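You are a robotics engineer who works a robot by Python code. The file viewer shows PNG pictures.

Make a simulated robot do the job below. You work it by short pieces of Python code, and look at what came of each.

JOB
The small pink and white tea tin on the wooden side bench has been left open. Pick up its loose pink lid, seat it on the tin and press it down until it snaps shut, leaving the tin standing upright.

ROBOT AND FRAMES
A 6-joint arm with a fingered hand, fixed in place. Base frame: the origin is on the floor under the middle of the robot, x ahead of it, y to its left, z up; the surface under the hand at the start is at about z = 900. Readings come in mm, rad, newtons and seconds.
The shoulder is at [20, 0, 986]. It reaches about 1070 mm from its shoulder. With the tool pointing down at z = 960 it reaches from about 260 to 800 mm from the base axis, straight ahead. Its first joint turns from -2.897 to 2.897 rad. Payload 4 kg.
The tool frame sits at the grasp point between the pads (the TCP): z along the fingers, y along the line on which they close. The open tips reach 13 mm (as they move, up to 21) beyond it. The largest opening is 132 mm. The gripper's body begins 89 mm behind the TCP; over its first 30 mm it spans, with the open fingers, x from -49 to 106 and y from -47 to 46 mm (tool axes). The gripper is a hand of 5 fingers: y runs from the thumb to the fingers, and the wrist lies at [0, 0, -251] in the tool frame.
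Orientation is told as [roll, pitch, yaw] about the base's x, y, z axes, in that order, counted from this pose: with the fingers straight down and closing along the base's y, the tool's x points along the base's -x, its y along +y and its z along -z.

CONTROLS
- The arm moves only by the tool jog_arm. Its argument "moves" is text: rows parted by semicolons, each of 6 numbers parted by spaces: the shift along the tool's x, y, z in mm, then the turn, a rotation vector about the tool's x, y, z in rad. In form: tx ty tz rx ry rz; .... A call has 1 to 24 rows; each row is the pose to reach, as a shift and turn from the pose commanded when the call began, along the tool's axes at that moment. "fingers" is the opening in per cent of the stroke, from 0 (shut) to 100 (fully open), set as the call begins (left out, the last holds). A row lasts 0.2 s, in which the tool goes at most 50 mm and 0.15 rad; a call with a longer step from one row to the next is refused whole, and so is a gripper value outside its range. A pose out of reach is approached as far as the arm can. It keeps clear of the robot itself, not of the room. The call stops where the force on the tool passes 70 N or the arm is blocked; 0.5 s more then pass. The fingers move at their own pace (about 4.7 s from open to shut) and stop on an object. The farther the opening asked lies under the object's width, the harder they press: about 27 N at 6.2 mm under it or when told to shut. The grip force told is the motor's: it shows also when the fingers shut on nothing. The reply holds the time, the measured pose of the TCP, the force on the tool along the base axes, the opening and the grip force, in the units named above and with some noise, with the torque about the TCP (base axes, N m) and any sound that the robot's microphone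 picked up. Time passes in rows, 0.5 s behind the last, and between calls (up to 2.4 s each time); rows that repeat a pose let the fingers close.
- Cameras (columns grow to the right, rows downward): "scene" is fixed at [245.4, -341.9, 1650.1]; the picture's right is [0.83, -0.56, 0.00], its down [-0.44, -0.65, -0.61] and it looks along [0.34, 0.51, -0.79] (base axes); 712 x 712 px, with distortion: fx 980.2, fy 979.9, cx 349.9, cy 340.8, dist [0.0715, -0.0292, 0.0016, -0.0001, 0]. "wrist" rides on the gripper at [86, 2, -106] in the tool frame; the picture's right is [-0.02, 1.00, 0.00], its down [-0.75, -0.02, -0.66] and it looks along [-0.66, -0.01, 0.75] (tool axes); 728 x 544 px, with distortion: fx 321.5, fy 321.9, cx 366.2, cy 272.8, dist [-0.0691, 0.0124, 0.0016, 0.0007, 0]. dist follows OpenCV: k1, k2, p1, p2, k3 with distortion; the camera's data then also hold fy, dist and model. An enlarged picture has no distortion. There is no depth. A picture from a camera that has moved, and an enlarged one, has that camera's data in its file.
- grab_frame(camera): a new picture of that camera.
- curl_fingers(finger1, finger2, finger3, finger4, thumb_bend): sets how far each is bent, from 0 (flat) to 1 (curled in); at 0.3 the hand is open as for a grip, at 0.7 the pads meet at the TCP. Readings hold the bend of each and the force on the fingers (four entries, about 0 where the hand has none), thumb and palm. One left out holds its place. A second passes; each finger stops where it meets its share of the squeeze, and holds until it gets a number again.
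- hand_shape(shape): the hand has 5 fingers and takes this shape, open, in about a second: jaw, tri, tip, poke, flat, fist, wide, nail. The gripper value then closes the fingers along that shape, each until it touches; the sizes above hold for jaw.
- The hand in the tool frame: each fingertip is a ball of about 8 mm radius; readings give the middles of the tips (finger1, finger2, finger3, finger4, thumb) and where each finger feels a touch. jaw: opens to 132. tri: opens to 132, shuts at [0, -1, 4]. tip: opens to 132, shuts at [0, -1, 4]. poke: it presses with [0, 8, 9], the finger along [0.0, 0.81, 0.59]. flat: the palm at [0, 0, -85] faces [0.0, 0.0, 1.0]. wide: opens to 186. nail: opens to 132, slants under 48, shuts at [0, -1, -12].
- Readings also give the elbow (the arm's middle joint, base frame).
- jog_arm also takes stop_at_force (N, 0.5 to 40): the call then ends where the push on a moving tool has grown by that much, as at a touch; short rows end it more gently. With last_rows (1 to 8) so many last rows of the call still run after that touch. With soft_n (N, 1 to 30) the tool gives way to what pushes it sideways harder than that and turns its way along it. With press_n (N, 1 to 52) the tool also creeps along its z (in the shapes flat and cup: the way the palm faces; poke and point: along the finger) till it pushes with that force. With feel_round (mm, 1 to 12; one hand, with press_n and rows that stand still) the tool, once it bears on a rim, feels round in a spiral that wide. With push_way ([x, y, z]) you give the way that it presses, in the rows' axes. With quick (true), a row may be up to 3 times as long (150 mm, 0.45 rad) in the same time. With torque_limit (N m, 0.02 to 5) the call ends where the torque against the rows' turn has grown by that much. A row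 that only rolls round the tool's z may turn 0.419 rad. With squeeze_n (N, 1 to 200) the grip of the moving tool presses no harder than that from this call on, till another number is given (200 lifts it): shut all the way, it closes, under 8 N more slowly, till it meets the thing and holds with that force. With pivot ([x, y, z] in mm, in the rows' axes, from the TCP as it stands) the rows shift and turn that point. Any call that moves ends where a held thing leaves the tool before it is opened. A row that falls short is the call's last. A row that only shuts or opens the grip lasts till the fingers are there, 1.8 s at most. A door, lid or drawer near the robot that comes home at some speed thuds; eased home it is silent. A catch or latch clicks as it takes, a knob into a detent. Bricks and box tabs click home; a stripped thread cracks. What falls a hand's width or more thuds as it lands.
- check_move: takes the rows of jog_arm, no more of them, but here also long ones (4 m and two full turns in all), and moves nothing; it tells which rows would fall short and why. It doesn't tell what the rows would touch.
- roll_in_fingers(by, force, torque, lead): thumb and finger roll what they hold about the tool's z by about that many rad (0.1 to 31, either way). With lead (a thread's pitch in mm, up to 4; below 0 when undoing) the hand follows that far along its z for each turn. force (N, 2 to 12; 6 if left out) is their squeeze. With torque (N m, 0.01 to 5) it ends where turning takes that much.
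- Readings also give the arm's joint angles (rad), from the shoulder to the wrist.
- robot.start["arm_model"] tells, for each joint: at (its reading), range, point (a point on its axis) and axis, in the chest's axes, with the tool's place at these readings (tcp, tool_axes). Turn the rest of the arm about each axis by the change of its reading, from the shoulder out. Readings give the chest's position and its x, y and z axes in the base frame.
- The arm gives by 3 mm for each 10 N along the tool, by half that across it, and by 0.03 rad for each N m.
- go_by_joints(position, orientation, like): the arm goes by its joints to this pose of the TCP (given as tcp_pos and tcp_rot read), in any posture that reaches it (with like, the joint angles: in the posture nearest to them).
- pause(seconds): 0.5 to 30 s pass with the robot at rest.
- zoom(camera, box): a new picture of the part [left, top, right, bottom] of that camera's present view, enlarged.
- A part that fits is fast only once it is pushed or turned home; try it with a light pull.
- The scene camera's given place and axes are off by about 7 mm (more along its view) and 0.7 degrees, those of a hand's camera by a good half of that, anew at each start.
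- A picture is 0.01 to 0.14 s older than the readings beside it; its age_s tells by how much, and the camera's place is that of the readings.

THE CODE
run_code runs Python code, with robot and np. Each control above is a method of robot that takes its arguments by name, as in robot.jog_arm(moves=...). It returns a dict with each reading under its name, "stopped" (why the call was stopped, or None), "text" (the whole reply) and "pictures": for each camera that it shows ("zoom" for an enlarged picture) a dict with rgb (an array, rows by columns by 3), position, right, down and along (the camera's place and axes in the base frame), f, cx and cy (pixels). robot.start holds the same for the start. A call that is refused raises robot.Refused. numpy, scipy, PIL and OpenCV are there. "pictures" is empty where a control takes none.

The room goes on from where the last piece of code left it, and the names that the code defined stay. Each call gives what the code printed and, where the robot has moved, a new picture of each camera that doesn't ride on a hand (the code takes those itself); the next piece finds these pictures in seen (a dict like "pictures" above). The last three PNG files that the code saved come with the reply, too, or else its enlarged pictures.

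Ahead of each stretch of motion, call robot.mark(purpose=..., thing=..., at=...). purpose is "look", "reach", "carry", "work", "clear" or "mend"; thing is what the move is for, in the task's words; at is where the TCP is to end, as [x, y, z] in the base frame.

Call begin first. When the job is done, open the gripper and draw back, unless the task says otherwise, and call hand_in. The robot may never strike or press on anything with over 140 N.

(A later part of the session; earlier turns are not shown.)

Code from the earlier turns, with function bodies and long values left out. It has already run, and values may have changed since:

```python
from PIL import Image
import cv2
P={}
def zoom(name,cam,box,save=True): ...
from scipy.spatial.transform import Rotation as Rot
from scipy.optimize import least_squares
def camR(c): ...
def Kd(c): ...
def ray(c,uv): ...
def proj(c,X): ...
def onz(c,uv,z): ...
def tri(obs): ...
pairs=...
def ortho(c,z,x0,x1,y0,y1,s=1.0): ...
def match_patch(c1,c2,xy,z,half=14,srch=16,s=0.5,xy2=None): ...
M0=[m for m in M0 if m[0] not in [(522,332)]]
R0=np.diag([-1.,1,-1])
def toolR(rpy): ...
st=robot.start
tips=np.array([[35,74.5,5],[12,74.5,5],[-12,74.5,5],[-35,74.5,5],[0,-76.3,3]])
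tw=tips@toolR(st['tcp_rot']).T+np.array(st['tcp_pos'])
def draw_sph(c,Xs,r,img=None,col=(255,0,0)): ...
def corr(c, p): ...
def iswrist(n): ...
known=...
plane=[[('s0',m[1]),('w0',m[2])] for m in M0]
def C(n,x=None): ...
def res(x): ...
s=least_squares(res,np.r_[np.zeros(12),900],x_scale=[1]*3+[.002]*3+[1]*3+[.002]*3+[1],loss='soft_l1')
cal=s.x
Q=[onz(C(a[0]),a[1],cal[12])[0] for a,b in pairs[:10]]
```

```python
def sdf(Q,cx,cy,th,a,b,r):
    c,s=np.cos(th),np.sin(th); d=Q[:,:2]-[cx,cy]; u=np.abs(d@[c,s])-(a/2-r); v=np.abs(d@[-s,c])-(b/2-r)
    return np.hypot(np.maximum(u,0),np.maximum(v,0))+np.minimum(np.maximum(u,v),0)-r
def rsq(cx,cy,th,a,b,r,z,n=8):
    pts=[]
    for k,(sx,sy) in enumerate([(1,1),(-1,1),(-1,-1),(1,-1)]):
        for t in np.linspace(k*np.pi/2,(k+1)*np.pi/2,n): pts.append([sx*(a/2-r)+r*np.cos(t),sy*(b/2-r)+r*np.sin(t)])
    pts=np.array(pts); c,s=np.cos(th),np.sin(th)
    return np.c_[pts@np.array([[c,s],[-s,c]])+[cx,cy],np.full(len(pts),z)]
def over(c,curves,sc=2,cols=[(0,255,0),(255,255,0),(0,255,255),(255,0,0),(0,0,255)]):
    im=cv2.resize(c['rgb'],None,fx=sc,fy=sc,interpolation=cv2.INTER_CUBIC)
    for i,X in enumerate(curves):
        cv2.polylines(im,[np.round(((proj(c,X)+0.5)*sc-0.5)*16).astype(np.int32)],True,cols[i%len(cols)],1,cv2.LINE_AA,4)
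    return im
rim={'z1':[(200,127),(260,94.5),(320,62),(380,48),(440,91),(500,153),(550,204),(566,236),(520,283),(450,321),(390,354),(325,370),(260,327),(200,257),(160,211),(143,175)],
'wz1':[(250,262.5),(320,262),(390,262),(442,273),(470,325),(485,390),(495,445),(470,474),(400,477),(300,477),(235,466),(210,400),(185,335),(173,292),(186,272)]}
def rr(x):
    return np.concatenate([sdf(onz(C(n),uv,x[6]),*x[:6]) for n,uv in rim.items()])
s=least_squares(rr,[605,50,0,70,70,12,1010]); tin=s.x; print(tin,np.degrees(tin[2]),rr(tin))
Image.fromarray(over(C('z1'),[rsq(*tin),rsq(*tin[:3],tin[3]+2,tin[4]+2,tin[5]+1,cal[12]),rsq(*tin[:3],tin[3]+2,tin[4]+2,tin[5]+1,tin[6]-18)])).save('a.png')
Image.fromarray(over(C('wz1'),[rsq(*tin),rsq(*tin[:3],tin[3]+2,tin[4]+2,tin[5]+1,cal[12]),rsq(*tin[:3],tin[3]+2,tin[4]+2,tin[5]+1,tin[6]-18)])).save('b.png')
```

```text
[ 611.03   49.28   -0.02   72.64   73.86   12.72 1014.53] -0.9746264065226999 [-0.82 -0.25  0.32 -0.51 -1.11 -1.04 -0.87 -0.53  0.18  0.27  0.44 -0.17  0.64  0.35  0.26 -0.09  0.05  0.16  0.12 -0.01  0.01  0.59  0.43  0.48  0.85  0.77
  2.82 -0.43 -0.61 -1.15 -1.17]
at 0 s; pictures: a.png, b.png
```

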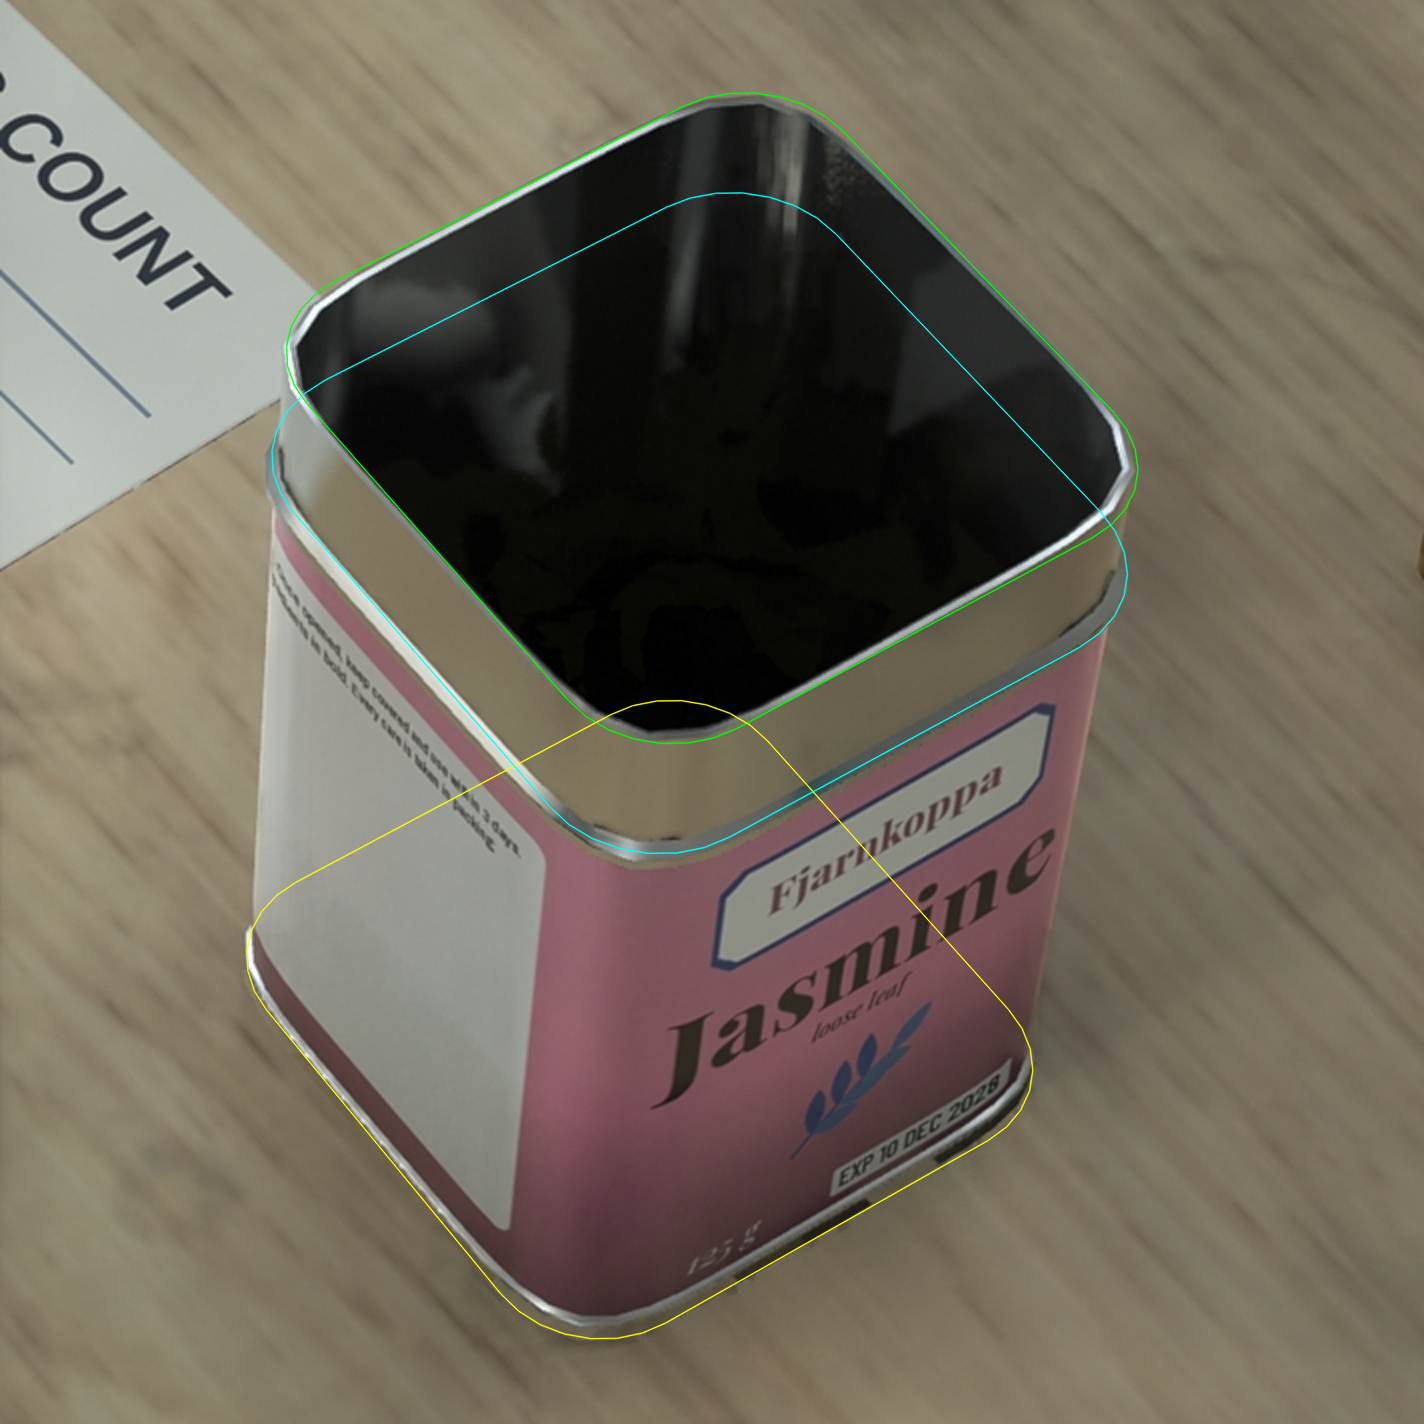

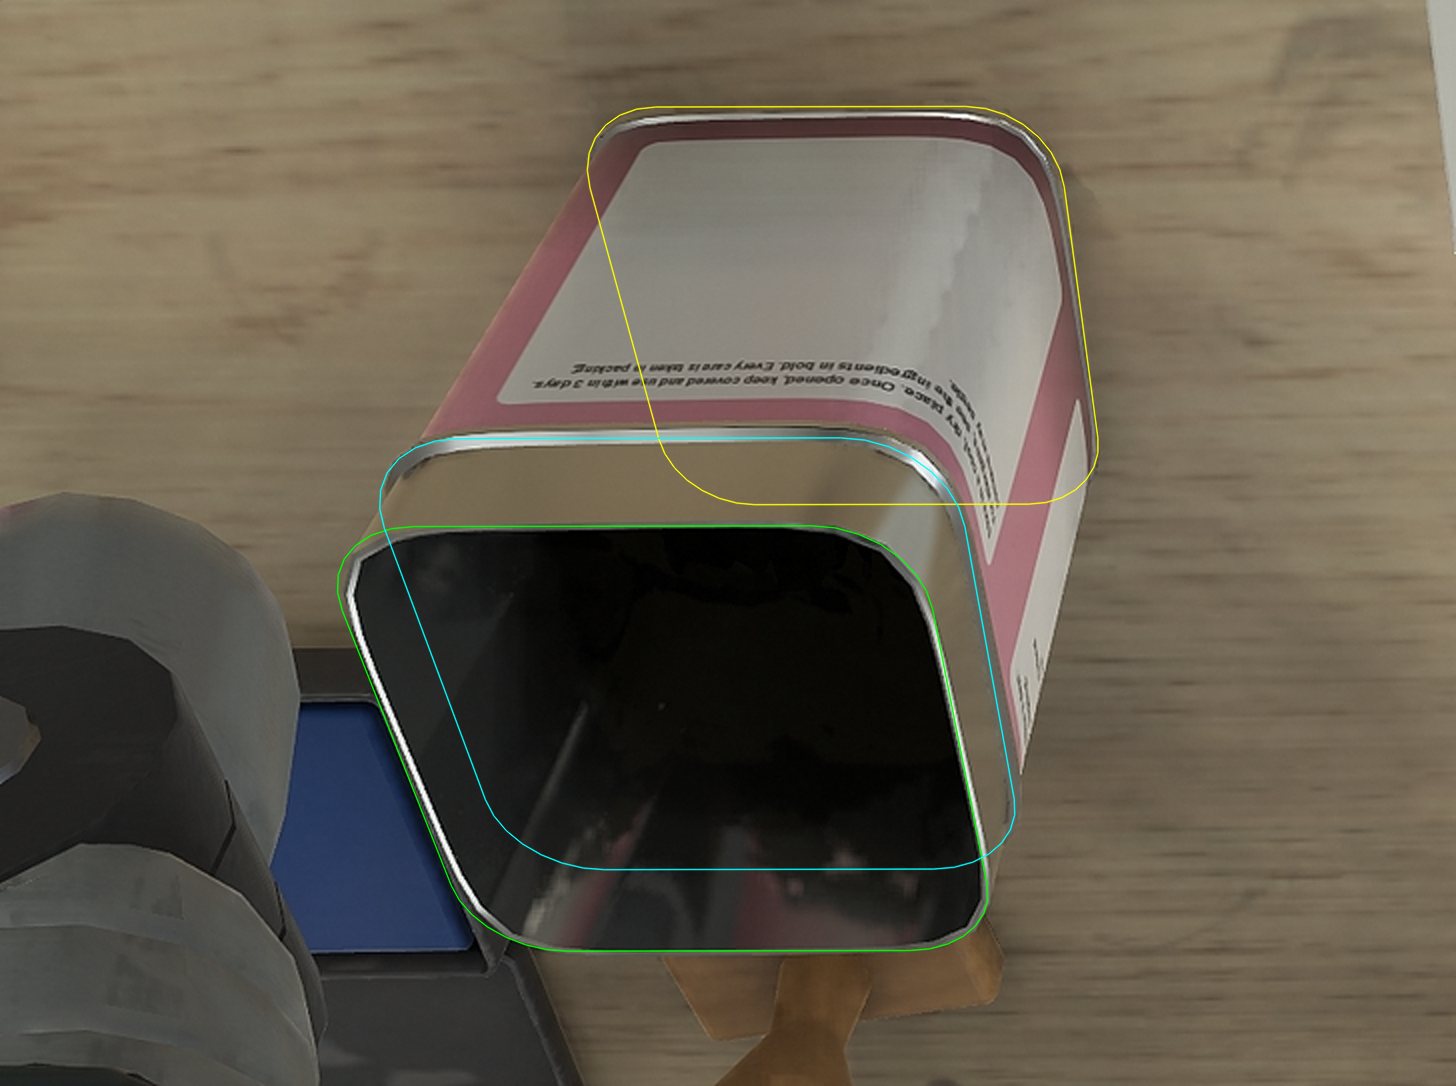

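```python
from scipy.ndimage import map_coordinates, gaussian_filter1d
def outline(cx,cy,th,a,b,r,z,ns=12,nc=4):
    pts=[];nn=[]
    for k,(sx,sy) in enumerate([(1,1),(-1,1),(-1,-1),(1,-1)]):
        for t in np.linspace(k*np.pi/2,(k+1)*np.pi/2,nc+2)[1:-1]:
            pts.append([sx*(a/2-r)+r*np.cos(t),sy*(b/2-r)+r*np.sin(t)]); nn.append([np.cos(t),np.sin(t)])
    for t in np.linspace(-1,1,ns):
        for sg in (1,-1):
            pts.append([sg*a/2,t*(b/2-r)]);nn.append([sg,0]); pts.append([t*(a/2-r),sg*b/2]);nn.append([0,sg])
    c,s=np.cos(th),np.sin(th); Rm=np.array([[c,s],[-s,c]])
    return np.c_[np.array(pts)@Rm+[cx,cy],np.full(len(pts),z)],np.c_[np.array(nn)@Rm,np.zeros(len(pts))]
def rim_edges(c,par,lo=-3.5,hi=2):
    g=c['rgb'].astype(float).mean(2); X,N=outline(*par); out=[]; ts=np.arange(lo,hi,0.05)
    for x,n in zip(X,N):
        uv=proj(c,x+ts[:,None]*n)
        if uv.min()<1 or uv[:,0].max()>g.shape[1]-2 or uv[:,1].max()>g.shape[0]-2: continue
        v=map_coordinates(g,[uv[:,1],uv[:,0]],order=1); base=np.median(v[:15])
        if base>75: continue
        idx=np.where(v>base+30)[0]
        if len(idx)==0: continue
        i=idx[0]; pk=v[i:i+14].max(); i=np.where(v>(base+min(pk,base+90))/2)[0][0]; out.append(uv[i])
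    return np.array(out)
for it in range(2):
    rim={n:rim_edges(C(n),tin) for n in('z1','wz1')}
    s=least_squares(rr,tin,loss='soft_l1',f_scale=0.2); tin=s.x
print(tin,np.degrees(tin[2]),np.std(rr(tin)))
for n in rim:
    s=least_squares(lambda x:sdf(onz(C(n),rim[n],tin[6]),*x),tin[:6],loss='soft_l1',f_scale=0.2); print(n,len(rim[n]),s.x,np.degrees(s.x[2]))
# lid: inner panel edge
pan={'z2':[(200,228),(260,191),(320,155),(365,141),(410,158),(460,211),(520,279),(560,326),(571,365),(550,404),(490,448),(420,494),(370,526),(335,532),(295,512),(240,440),(190,371),(153,322),(146,295),(160,262)],
'wz2':[(200,166),(270,165),(340,164),(385,170),(420,195),(460,260),(500,335),(524,390),(520,420),(470,424),(400,425),(340,425),(300,412),(260,358),(220,289),(180,221),(167,190)]}
f=lambda x:np.concatenate([sdf(onz(C(n),uv,x[6]),*x[:6]) for n,uv in pan.items()])
s=least_squares(f,[530,-120,0,62,62,10,920],loss='soft_l1',f_scale=0.3); lid=s.x; print(lid,np.degrees(lid[2]),f(lid))
cv=[rsq(*lid),rsq(*lid[:3],76,76,14,lid[6]+0.5),rsq(*lid[:3],77,77,14.5,cal[12]+0.5)]
Image.fromarray(over(C('z2'),cv)).save('a.png');Image.fromarray(over(C('wz2'),cv)).save('b.png')
```

```text
[ 611.09   49.6     0.     71.58   71.61   14.61 1014.19] 0.04259481099029709 0.38935058591865984
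z1 63 [610.88  49.55   0.    71.64  71.42  14.63] 0.01228483609932723
wz1 58 [611.47  49.66   0.    72.02  71.84  14.74] 0.0032617198340151605
[ 530.88 -130.91   -0.01   62.12   61.84   12.4   919.31] -0.7220363537749412 [ 0.7   0.59  0.32 -0.49 -1.32 -0.8  -0.26 -0.04 -0.13 -0.36  0.18  0.07  0.23  0.77  0.44  0.03 -0.43 -0.21  0.1  -0.16 -0.1   0.02  0.14  0.11 -0.36 -0.29
  0.11 -0.36  0.92  0.2   0.36  0.6   1.92  0.14 -0.72 -1.38 -0.45]
at 0 s; pictures: a.png, b.png
```

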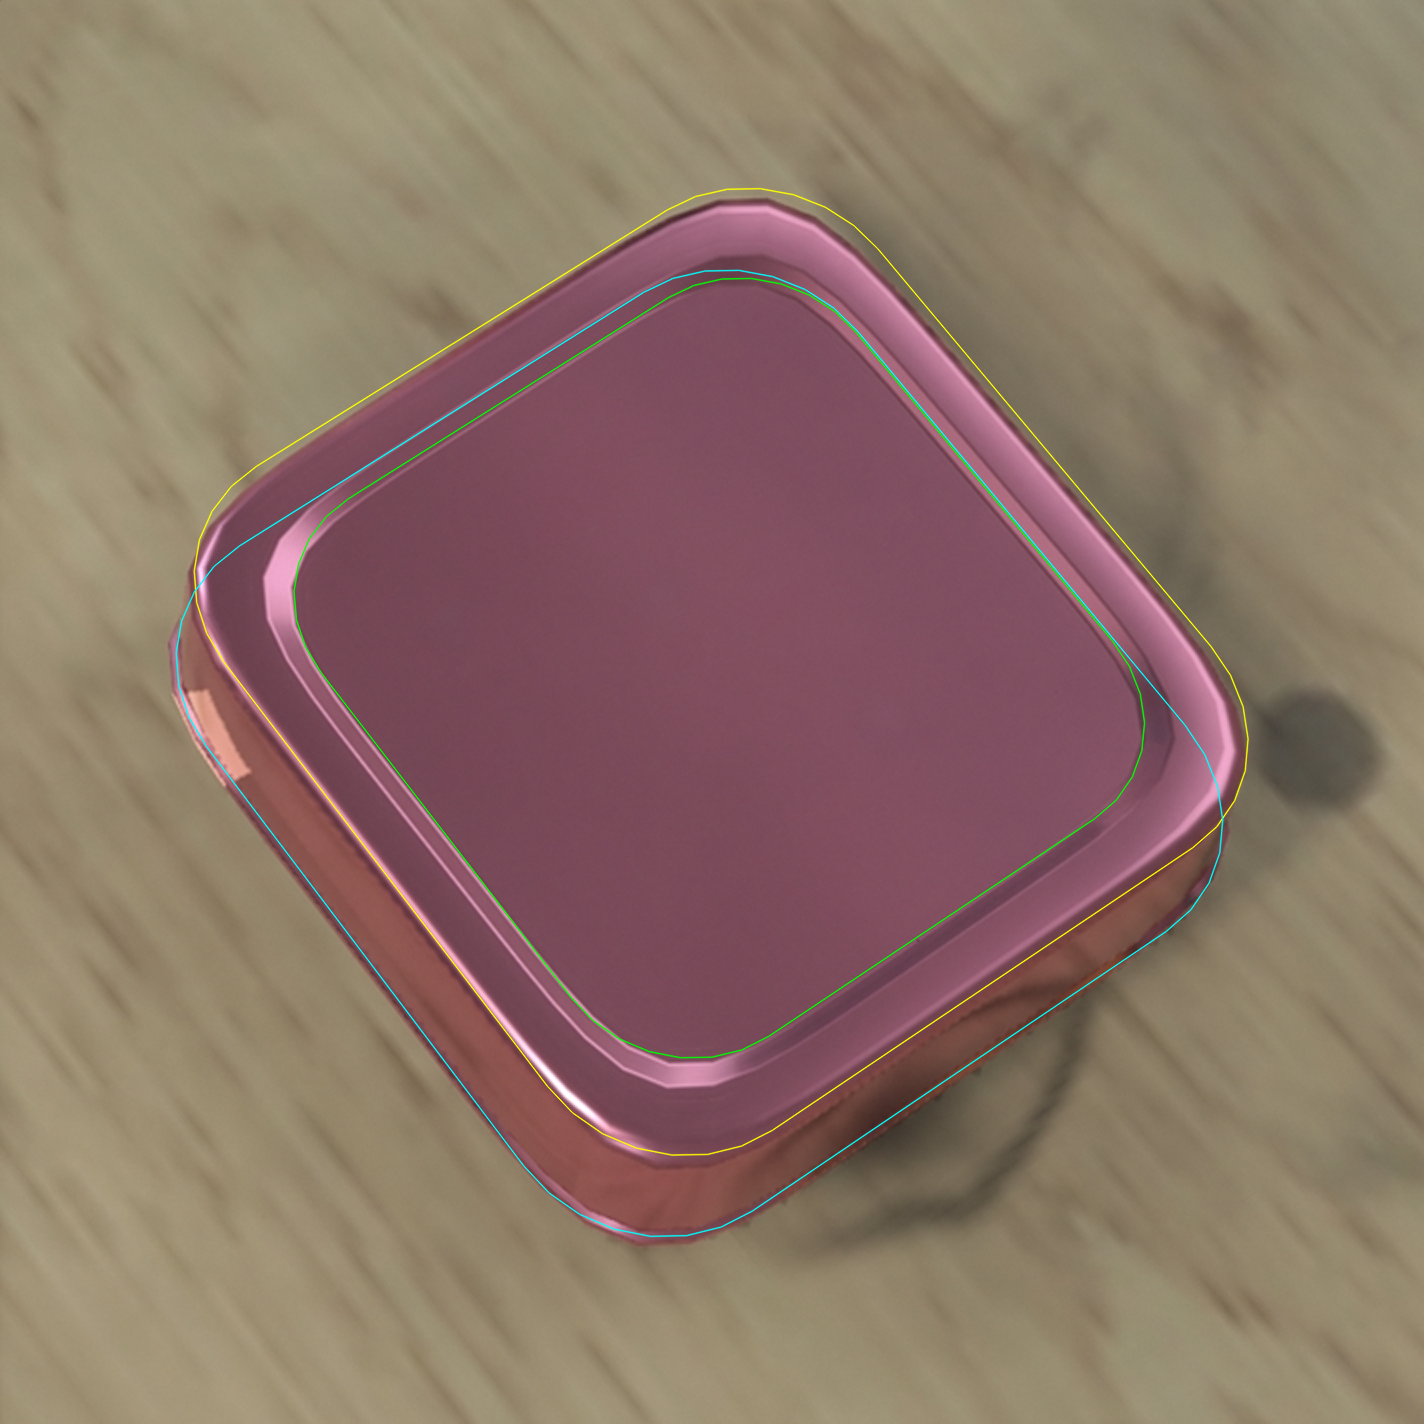

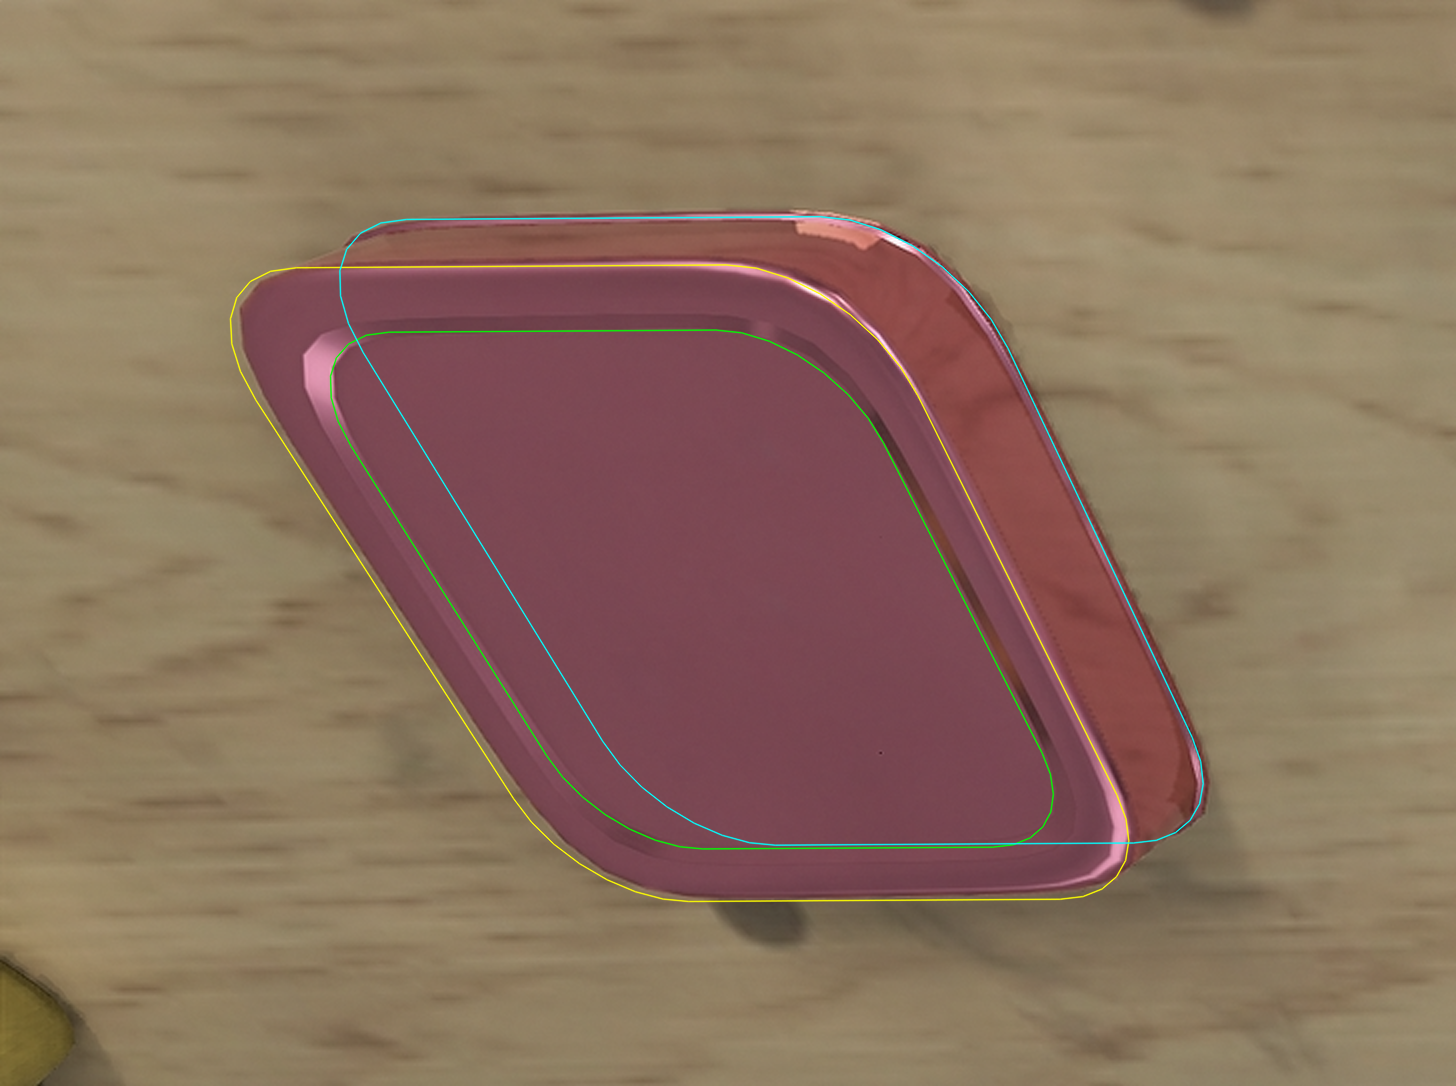

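```python
r=robot.grab_frame(camera='wrist'); print(r.keys()); print(r['text']); print(r['pictures']['wrist']['position'])
cmd={'p':np.array(st['tcp_pos'],float),'R':R0.copy()}
def rows_for(pts,Rs=None):
    out=[]
    for i,p in enumerate(pts):
        d=cmd['R'].T@(np.array(p)-cmd['p']); Rt=cmd['R'] if Rs is None else Rs[i]
        rv=Rot.from_matrix(cmd['R'].T@Rt).as_rotvec()
        out.append(' '.join('%.2f'%v for v in d)+' '+' '.join('%.4f'%v for v in rv))
    return '; '.join(out)
def bez(ctrl,n,ease=True):
    ctrl=np.array(ctrl,float); t=np.linspace(0,1,400)[:,None]; pts=[c[None]*np.ones_like(t) for c in ctrl]
    while len(pts)>1: pts=[(1-t)*a+t*b for a,b in zip(pts[:-1],pts[1:])]
    pts=pts[0]; L=np.r_[0,np.cumsum(np.linalg.norm(np.diff(pts,axis=0),axis=1))]
    u=np.arange(1,n+1)/n; u=0.5-0.5*np.cos(np.pi*u) if ease else u
    return np.array([np.interp(u*L[-1],L,pts[:,k]) for k in range(3)]).T
log=[]
def go(pts,Rs=None,**kw):
    r=robot.jog_arm(moves=rows_for(pts,Rs),**kw); log.append(r)
    cmd['p']=np.array(pts[-1],float)
    if Rs is not None: cmd['R']=Rs[-1]
    print(r['text']); return r
pre=np.array([530.5,-130.5,965.])
path=bez([cmd['p'],[500,20,1150],[530.5,-130.5,1110],pre],14)
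print(path); print(robot.check_move(moves=rows_for(path))['text'])
print(robot.check_move(moves=rows_for([[530.5,-130.5,924],[530.5,-130.5,1060],[611,50,1060],[611,50,1010]]))['text'])
```

```text
dict_keys(['stopped', 'text', 'taken', 'pictures'])
taken
[ 402.9  161.7 1262.5]
[[ 488.91  154.63 1156.07]
 [ 490.2   140.27 1155.21]
 [ 492.5   117.2  1153.3 ]
 [ 495.95   86.69 1149.6 ]
 [ 500.56   50.54 1143.14]
 [ 506.16   11.01 1132.72]
 [ 512.38  -29.01 1117.07]
 [ 518.57  -65.95 1095.15]
 [ 523.88  -95.76 1067.26]
 [ 527.58 -115.53 1036.29]
 [ 529.55 -125.72 1007.22]
 [ 530.31 -129.56  984.31]
 [ 530.49 -130.44  969.9 ]
 [ 530.5  -130.5   965.  ]]
every row is in reach
fingertips at the last pose, as now bent (base frame): [[494.0, -57.0, 960.0], [517.0, -57.0, 960.0], [541.0, -57.0, 960.0], [564.0, -57.0, 960.0], [529.0, -207.0, 962.0]]
every row is in reach
fingertips at the last pose, as now bent (base frame): [[575.0, 124.0, 1005.0], [598.0, 124.0, 1005.0], [622.0, 124.0, 1005.0], [645.0, 124.0, 1005.0], [610.0, -26.0, 1007.0]]
at 0 s; pictures: scene
```

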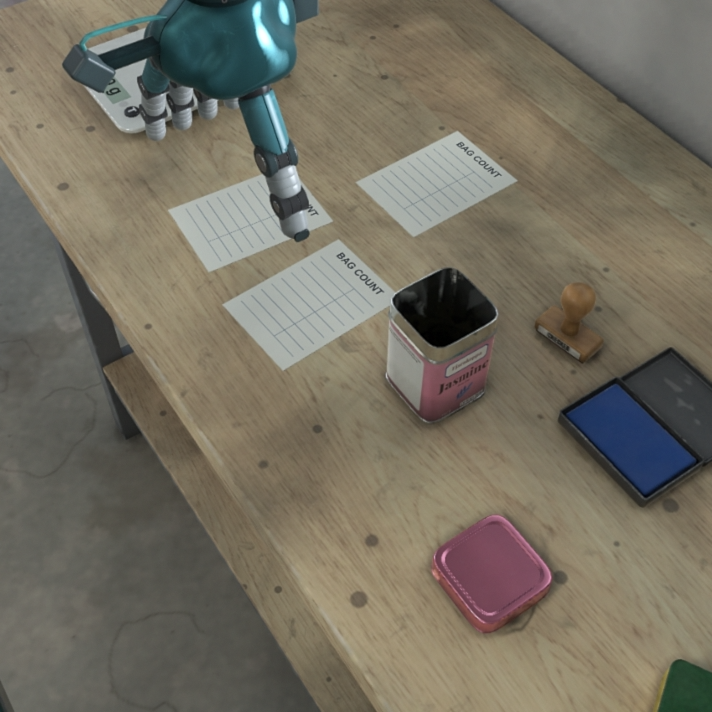

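```python
robot.mark(purpose='reach',thing='pink lid',at=[530.5,-130.5,924])
r1=go(path,fingers=72)
print(r1['pictures'].keys())
def grab(name,cam):
    P[name]=robot.grab_frame(camera=cam)['pictures'][cam]; return P[name]
grab('w1','wrist'); grab('s1','scene')
print({k:v for k,v in P['w1'].items() if k!='rgb'})
Image.fromarray(over(C('w1'),cv+[rsq(*tin)])).save('a.png')
```

```text
t: 3.2
tcp_pos: [529.2, -131.4, 966.5]
tcp_rot: [0.0, -0.001, 0.001]
wrist_force: [0.5, -0.3, -0.5]
moment: [-0.01, 0.03, 0.01]
width: 95.0
grip_force: 0.0
shape: jaw
bend: [0.41, 0.41, 0.41, 0.41, 0.42]
finger forces: [0.1, 0.0, 0.0, 0.0, 0.0, 0.0]
fingertips: [[35.0, 55.1, 6.2], [12.1, 55.4, 5.5], [-12.3, 54.4, 6.0], [-35.1, 54.9, 6.9], [-0.3, -58.0, 3.4]]
joint angles: [0.251, 0.391, 0.0, 1.792, 0.0, 0.958, -1.822]
elbow: [222.8, -53.6, 1388.9]
joints allow a turn about the tool's z of: [4.712, -1.047]
chest position: [-0.2, 2.1, 986.1]
chest axes: [[1.0, 0.0, 0.0], [0.0, 1.0, 0.0], [0.0, 0.0, 1.0]]
dict_keys([])
{'position': array([ 445.4, -127.6, 1072.3]), 'right': array([0.02, 1.  , 0.  ]), 'down': array([ 0.75, -0.01,  0.66]), 'along': array([ 0.66, -0.01, -0.75]), 'f': 321.5, 'cx': 366.2, 'cy': 272.8, 'fy': 321.9, 'dist': array([-0.07,  0.01,  0.  ,  0.  ,  0.  ]), 'model': 'radial', 'age_s': 0.032}
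at 3 s; pictures: scene, a.png
```

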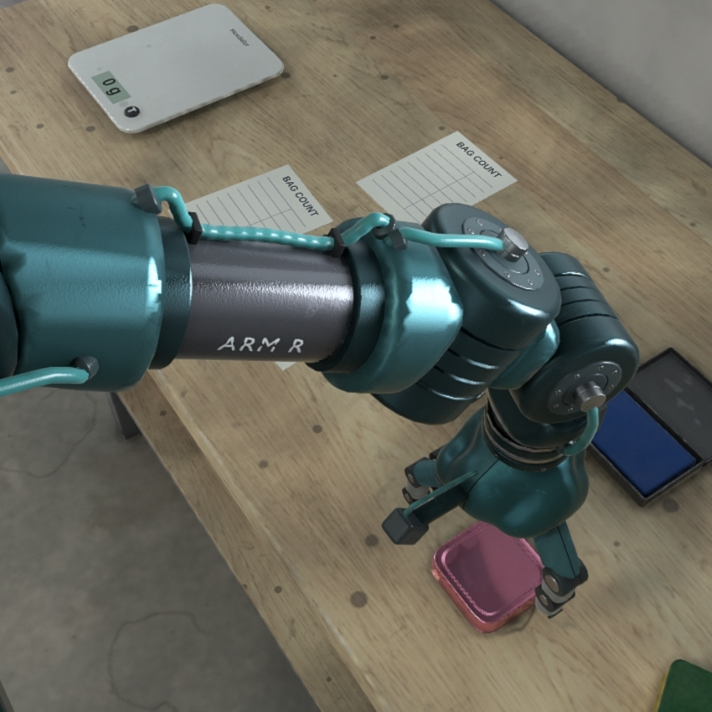

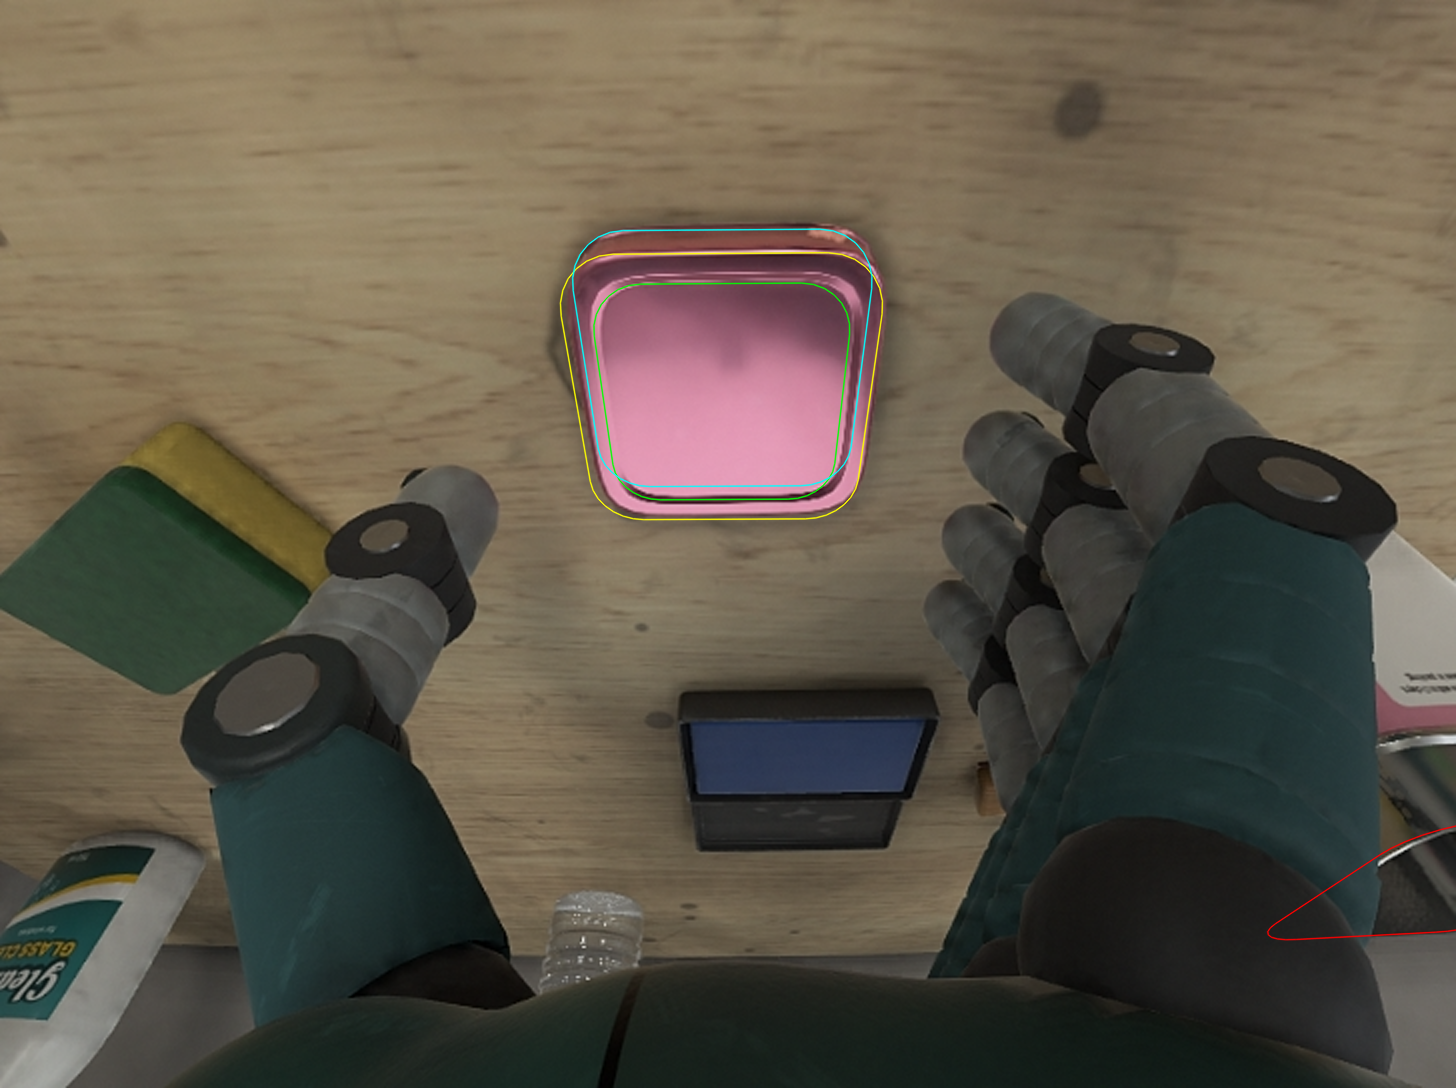

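```python
for i in range(3): print(robot.grab_frame(camera='wrist')['pictures']['wrist']['position'])
zoom('w1z','wrist',[255,100,465,270]); print(P['w1z']['position'])
a=ortho(C('s0'),cal[12],400,800,-330,120,0.7); b=ortho(C('w1'),cal[12],400,800,-330,120,0.7)
Image.fromarray(np.hstack([a,b])).save('o.png')
```

```text
[ 445.4 -127.6 1072.3]
[ 445.4 -127.6 1072.3]
[ 445.4 -127.6 1072.3]
w1z (543, 728, 3) 995.1 384.5 551.3
[ 445.4 -127.6 1072.3]
at 3 s; pictures: w1z.png, o.png
```

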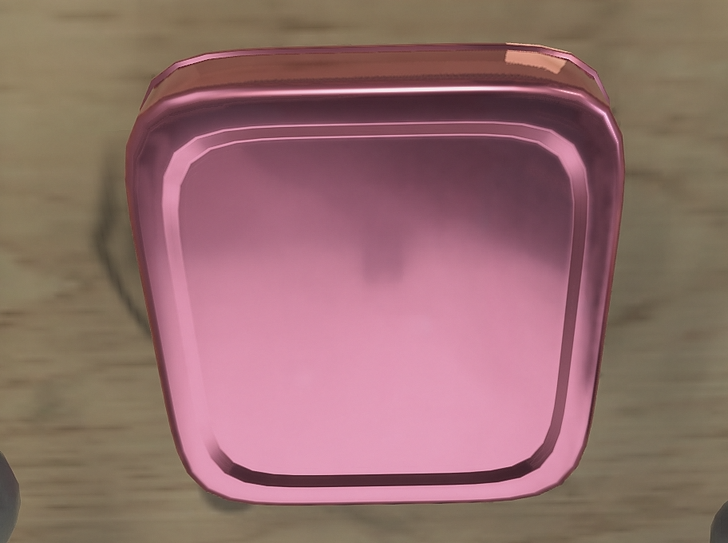

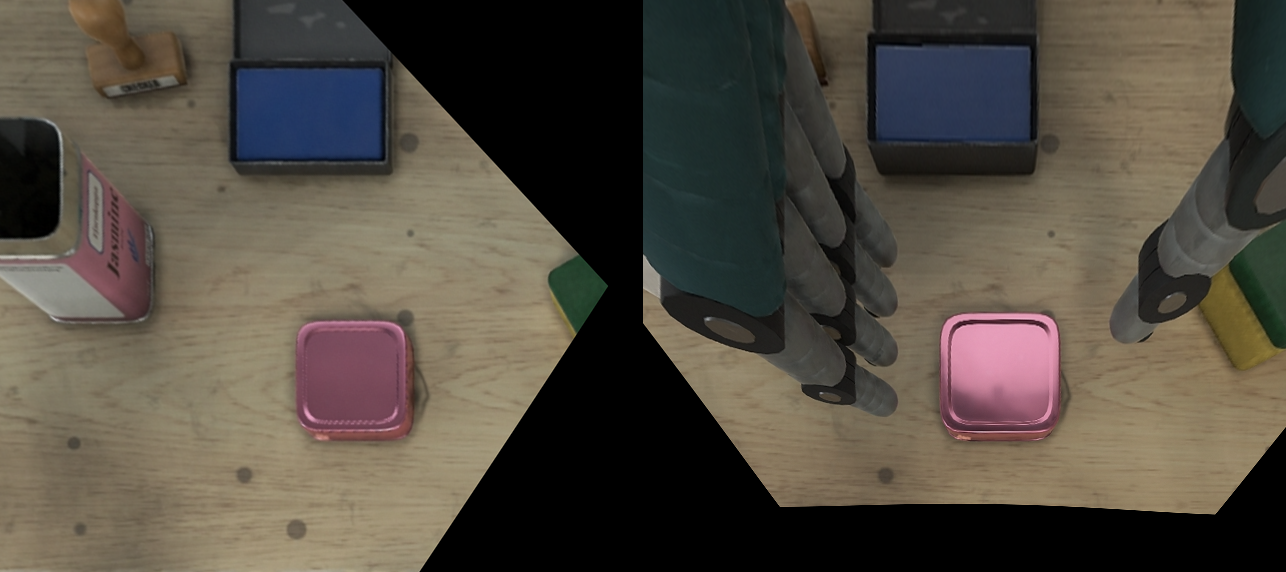

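```python
pan['w1z']=[(250,138.5),(370,136),(490,135),(572,210),(566,290),(558,380),(300,474),(390,474),(470,472.5),(182,220),(193,310),(205,390),(190,165),(215,146),(545,148),(568,175),(545,440),(520,465),(230,455),(255,470)]
camoff=P['w0']['position']-np.array(st['tcp_pos'])
for z in (917,918,919,920):
    s=least_squares(lambda x:sdf(onz(C('w1z'),pan['w1z'],z),*x),lid[:6],loss='soft_l1',f_scale=0.3); print(z,s.x,np.degrees(s.x[2]),'rel tcp',np.r_[s.x[:2],z]-(P['w1']['position']-camoff))
for n in ('z2','wz2'):
    s=least_squares(lambda x:sdf(onz(C(n),pan[n],919),*x),lid[:6],loss='soft_l1',f_scale=0.3); print(n,s.x,np.degrees(s.x[2]))
for xy in [(467.5,-51),(637,-167),(700,-166),(525,-178),(600,-130),(450,-200),(560,-230),(640,-100)]:
    m=match_patch(C('s0'),C('w1'),xy,cal[12],half=10,srch=5); print(xy,None if m is None else (round(float(m[2]),2),np.array(m[3])))
```

```text
917 [ 531.46 -129.06   -0.     62.28   61.92   11.88] -0.17408995987109938 rel tcp [  0.46   0.74 -49.1 ]
918 [ 530.92 -129.05   -0.     61.87   61.51   11.8 ] -0.17364617216670306 rel tcp [ -0.08   0.75 -48.1 ]
919 [ 530.38 -129.03   -0.     61.46   61.1    11.72] -0.17319847957093895 rel tcp [ -0.62   0.77 -47.1 ]
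920 [ 529.84 -129.02   -0.     61.05   60.69   11.64] -0.17275546378663856 rel tcp [ -1.16   0.78 -46.1 ]
z2 [ 530.72 -130.8    -0.     61.57   62.27   12.58] -0.22869364702798223
wz2 [ 531.32 -131.08   -0.02   62.62   60.86   11.09] -1.3652149935469262
(467.5, -51) (0.99, array([-0.33,  1.05]))
(637, -167) (0.95, array([-0.47,  1.51]))
(700, -166) (0.94, array([-0.73,  0.85]))
(525, -178) None
(600, -130) (0.97, array([-0.44,  1.61]))
(450, -200) None
(560, -230) None
(640, -100) (0.96, array([-0.65,  1.39]))
at 3 s; pictures: none, as the robot has not moved
```

```python
g=np.array([530.1,-130.0,917.5])
robot.mark(purpose='reach',thing='pink lid',at=g.tolist())
r2=go(bez([cmd['p'],g],5))
if r2['stopped'] is None and abs(r2['wrist_force'][2])<3:
    r3=go([g],fingers=0)
grab('w2','wrist'); grab('s2','scene'); zoom('z8','scene',[390,460,610,660])
Image.fromarray(cv2.resize(P['w2']['rgb'],None,fx=2,fy=2,interpolation=cv2.INTER_CUBIC)).save('a.png')
```

```text
t: 4.6
tcp_pos: [530.0, -129.1, 917.9]
tcp_rot: [0.0, -0.001, 0.001]
wrist_force: [-0.7, -0.2, 0.2]
moment: [0.0, -0.02, 0.01]
width: 95.0
grip_force: 0.2
shape: jaw
bend: [0.41, 0.41, 0.41, 0.41, 0.42]
finger forces: [0.1, 0.1, 0.1, 0.1, 0.0, 0.1]
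fingertips: [[35.0, 55.1, 6.2], [12.1, 55.4, 5.5], [-12.3, 54.4, 6.0], [-35.1, 54.9, 6.9], [-0.3, -58.0, 3.4]]
joint angles: [0.25, 0.447, 0.0, 1.857, 0.0, 0.84, -1.82]
elbow: [244.6, -56.8, 1378.7]
joints allow a turn about the tool's z of: [4.712, -1.047]
chest position: [-0.2, 2.1, 986.1]
chest axes: [[1.0, 0.0, 0.0], [0.0, 1.0, 0.0], [0.0, 0.0, 1.0]]
t: 6.9
tcp_pos: [529.9, -129.2, 917.9]
tcp_rot: [0.0, -0.001, 0.001]
wrist_force: [-0.4, 0.1, -0.4]
mean force: [0.09, -0.04, 0.06]
moment: [-0.01, -0.02, 0.01]
width: 72.7
grip_force: 26.6
shape: jaw
bend: [0.5, 0.48, 0.48, 0.5, 0.47]
finger forces: [7.2, 6.6, 6.6, 6.9, 27.3, 0.0]
fingertips: [[35.5, 40.5, 5.1], [12.2, 44.9, 4.4], [-12.0, 44.6, 4.5], [-35.3, 41.4, 5.5], [-0.3, -49.1, 2.3]]
touch: [[32.6, 35.3, 5.1], [10.6, 39.8, 4.7], [-11.9, 38.6, 4.8], [-32.7, 36.0, 5.2], [0.7, -43.7, 3.6]]
joint angles: [0.25, 0.447, 0.0, 1.857, 0.0, 0.84, -1.82]
elbow: [242.9, -58.0, 1379.9]
joints allow a turn about the tool's z of: [4.712, -1.047]
chest position: [-0.2, 2.1, 986.1]
chest axes: [[1.0, 0.0, 0.0], [0.0, 1.0, 0.0], [0.0, 0.0, 1.0]]
z8 (712, 712, 3) 3190.0 -129.6 -351.8
at 7 s; pictures: scene, z8.png, a.png
```

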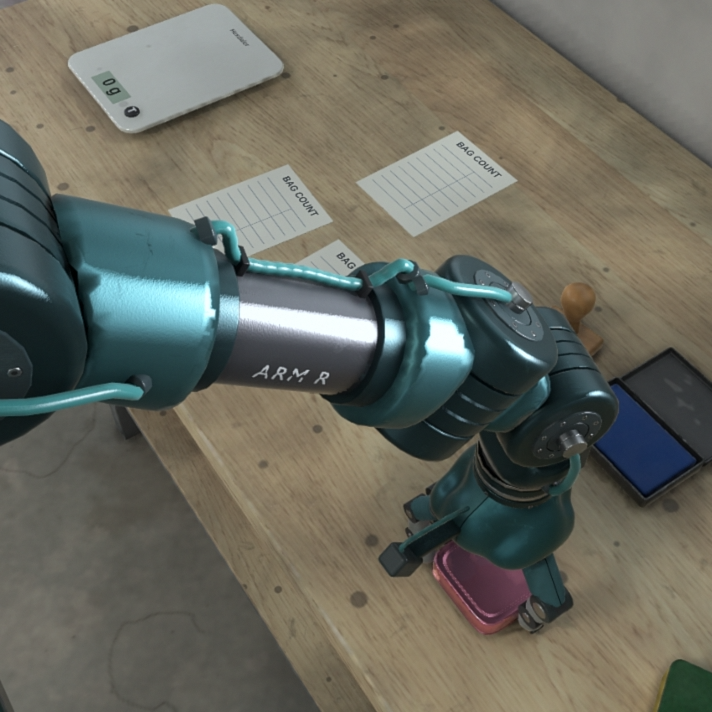

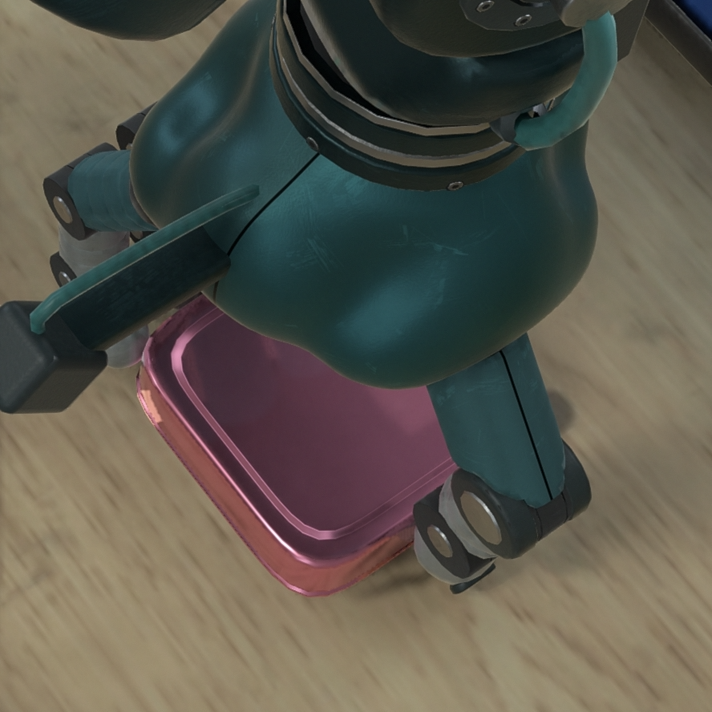

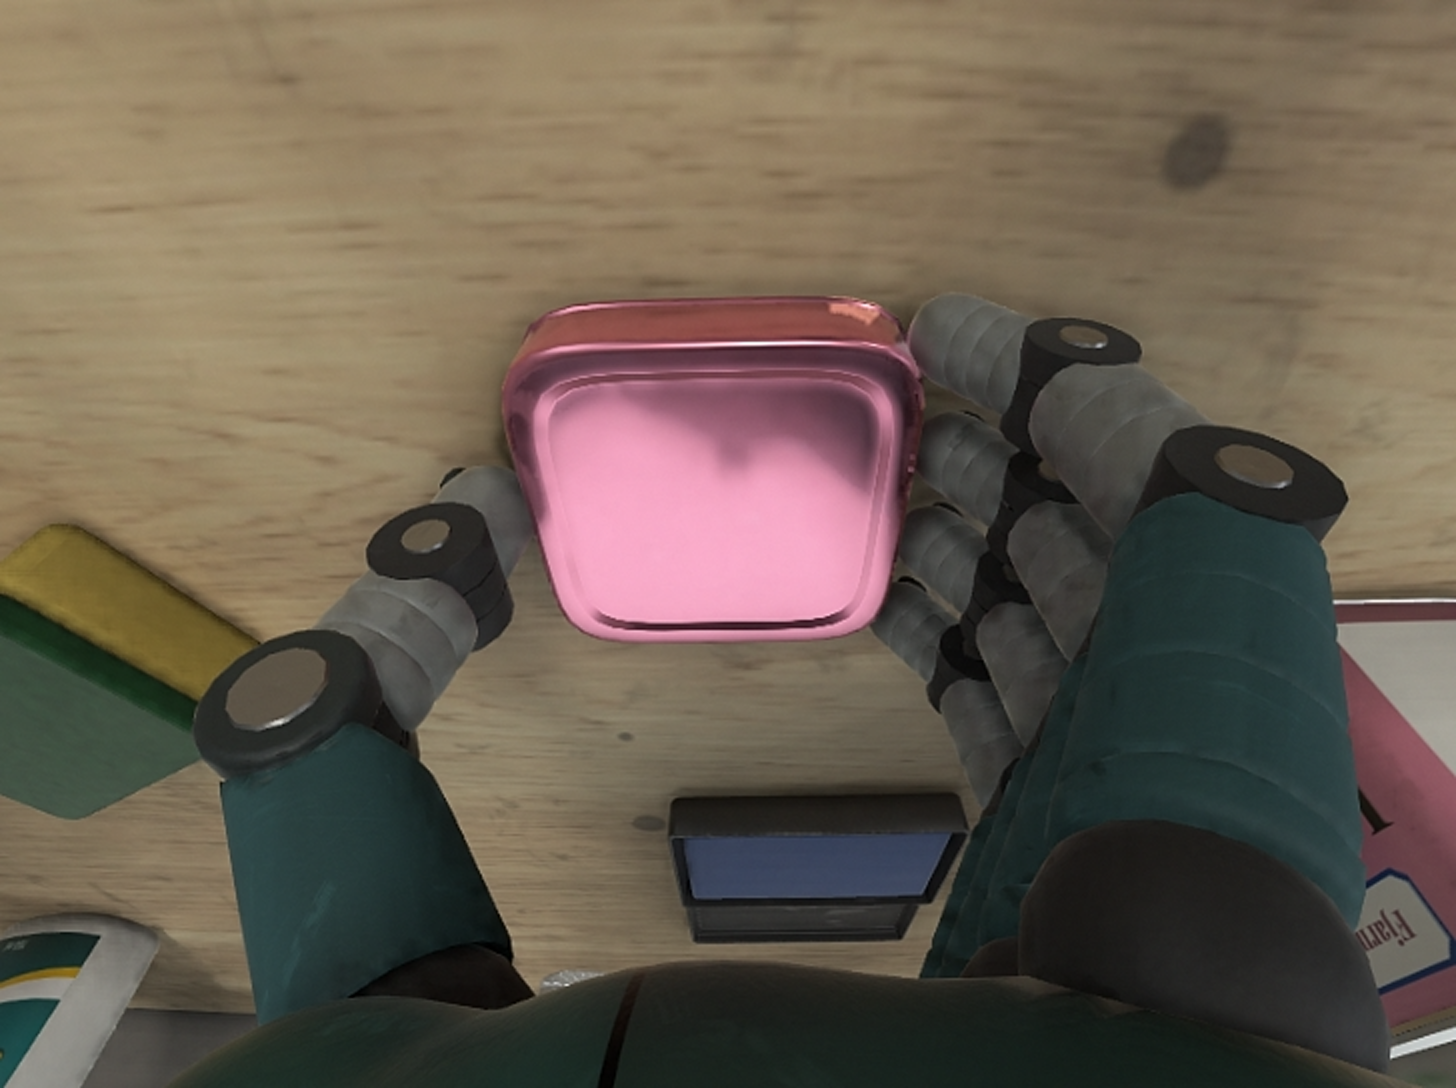

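```python
zoom('w2z','wrist',[235,135,480,330],False); print(P['w2z']['position']-camoff)
Image.fromarray(cv2.resize(P['w2z']['rgb'],None,fx=2,fy=2,interpolation=cv2.INTER_CUBIC)).save('a.png')
zoom('z9','scene',[412,493,572,653],False)
Image.fromarray(np.hstack([P['z2']['rgb'],P['z9']['rgb']])).save('b.png')
Image.fromarray(cv2.resize(P['w1z']['rgb'],None,fx=2,fy=2,interpolation=cv2.INTER_CUBIC)).save('c.png')
```

```text
w2z (543, 728, 3) 875.8 389.0 385.1
[ 529.5 -130.   917.7]
z9 (712, 712, 3) 4381.7 -275.4 -674.2
at 7 s; pictures: a.png, b.png, c.png
```

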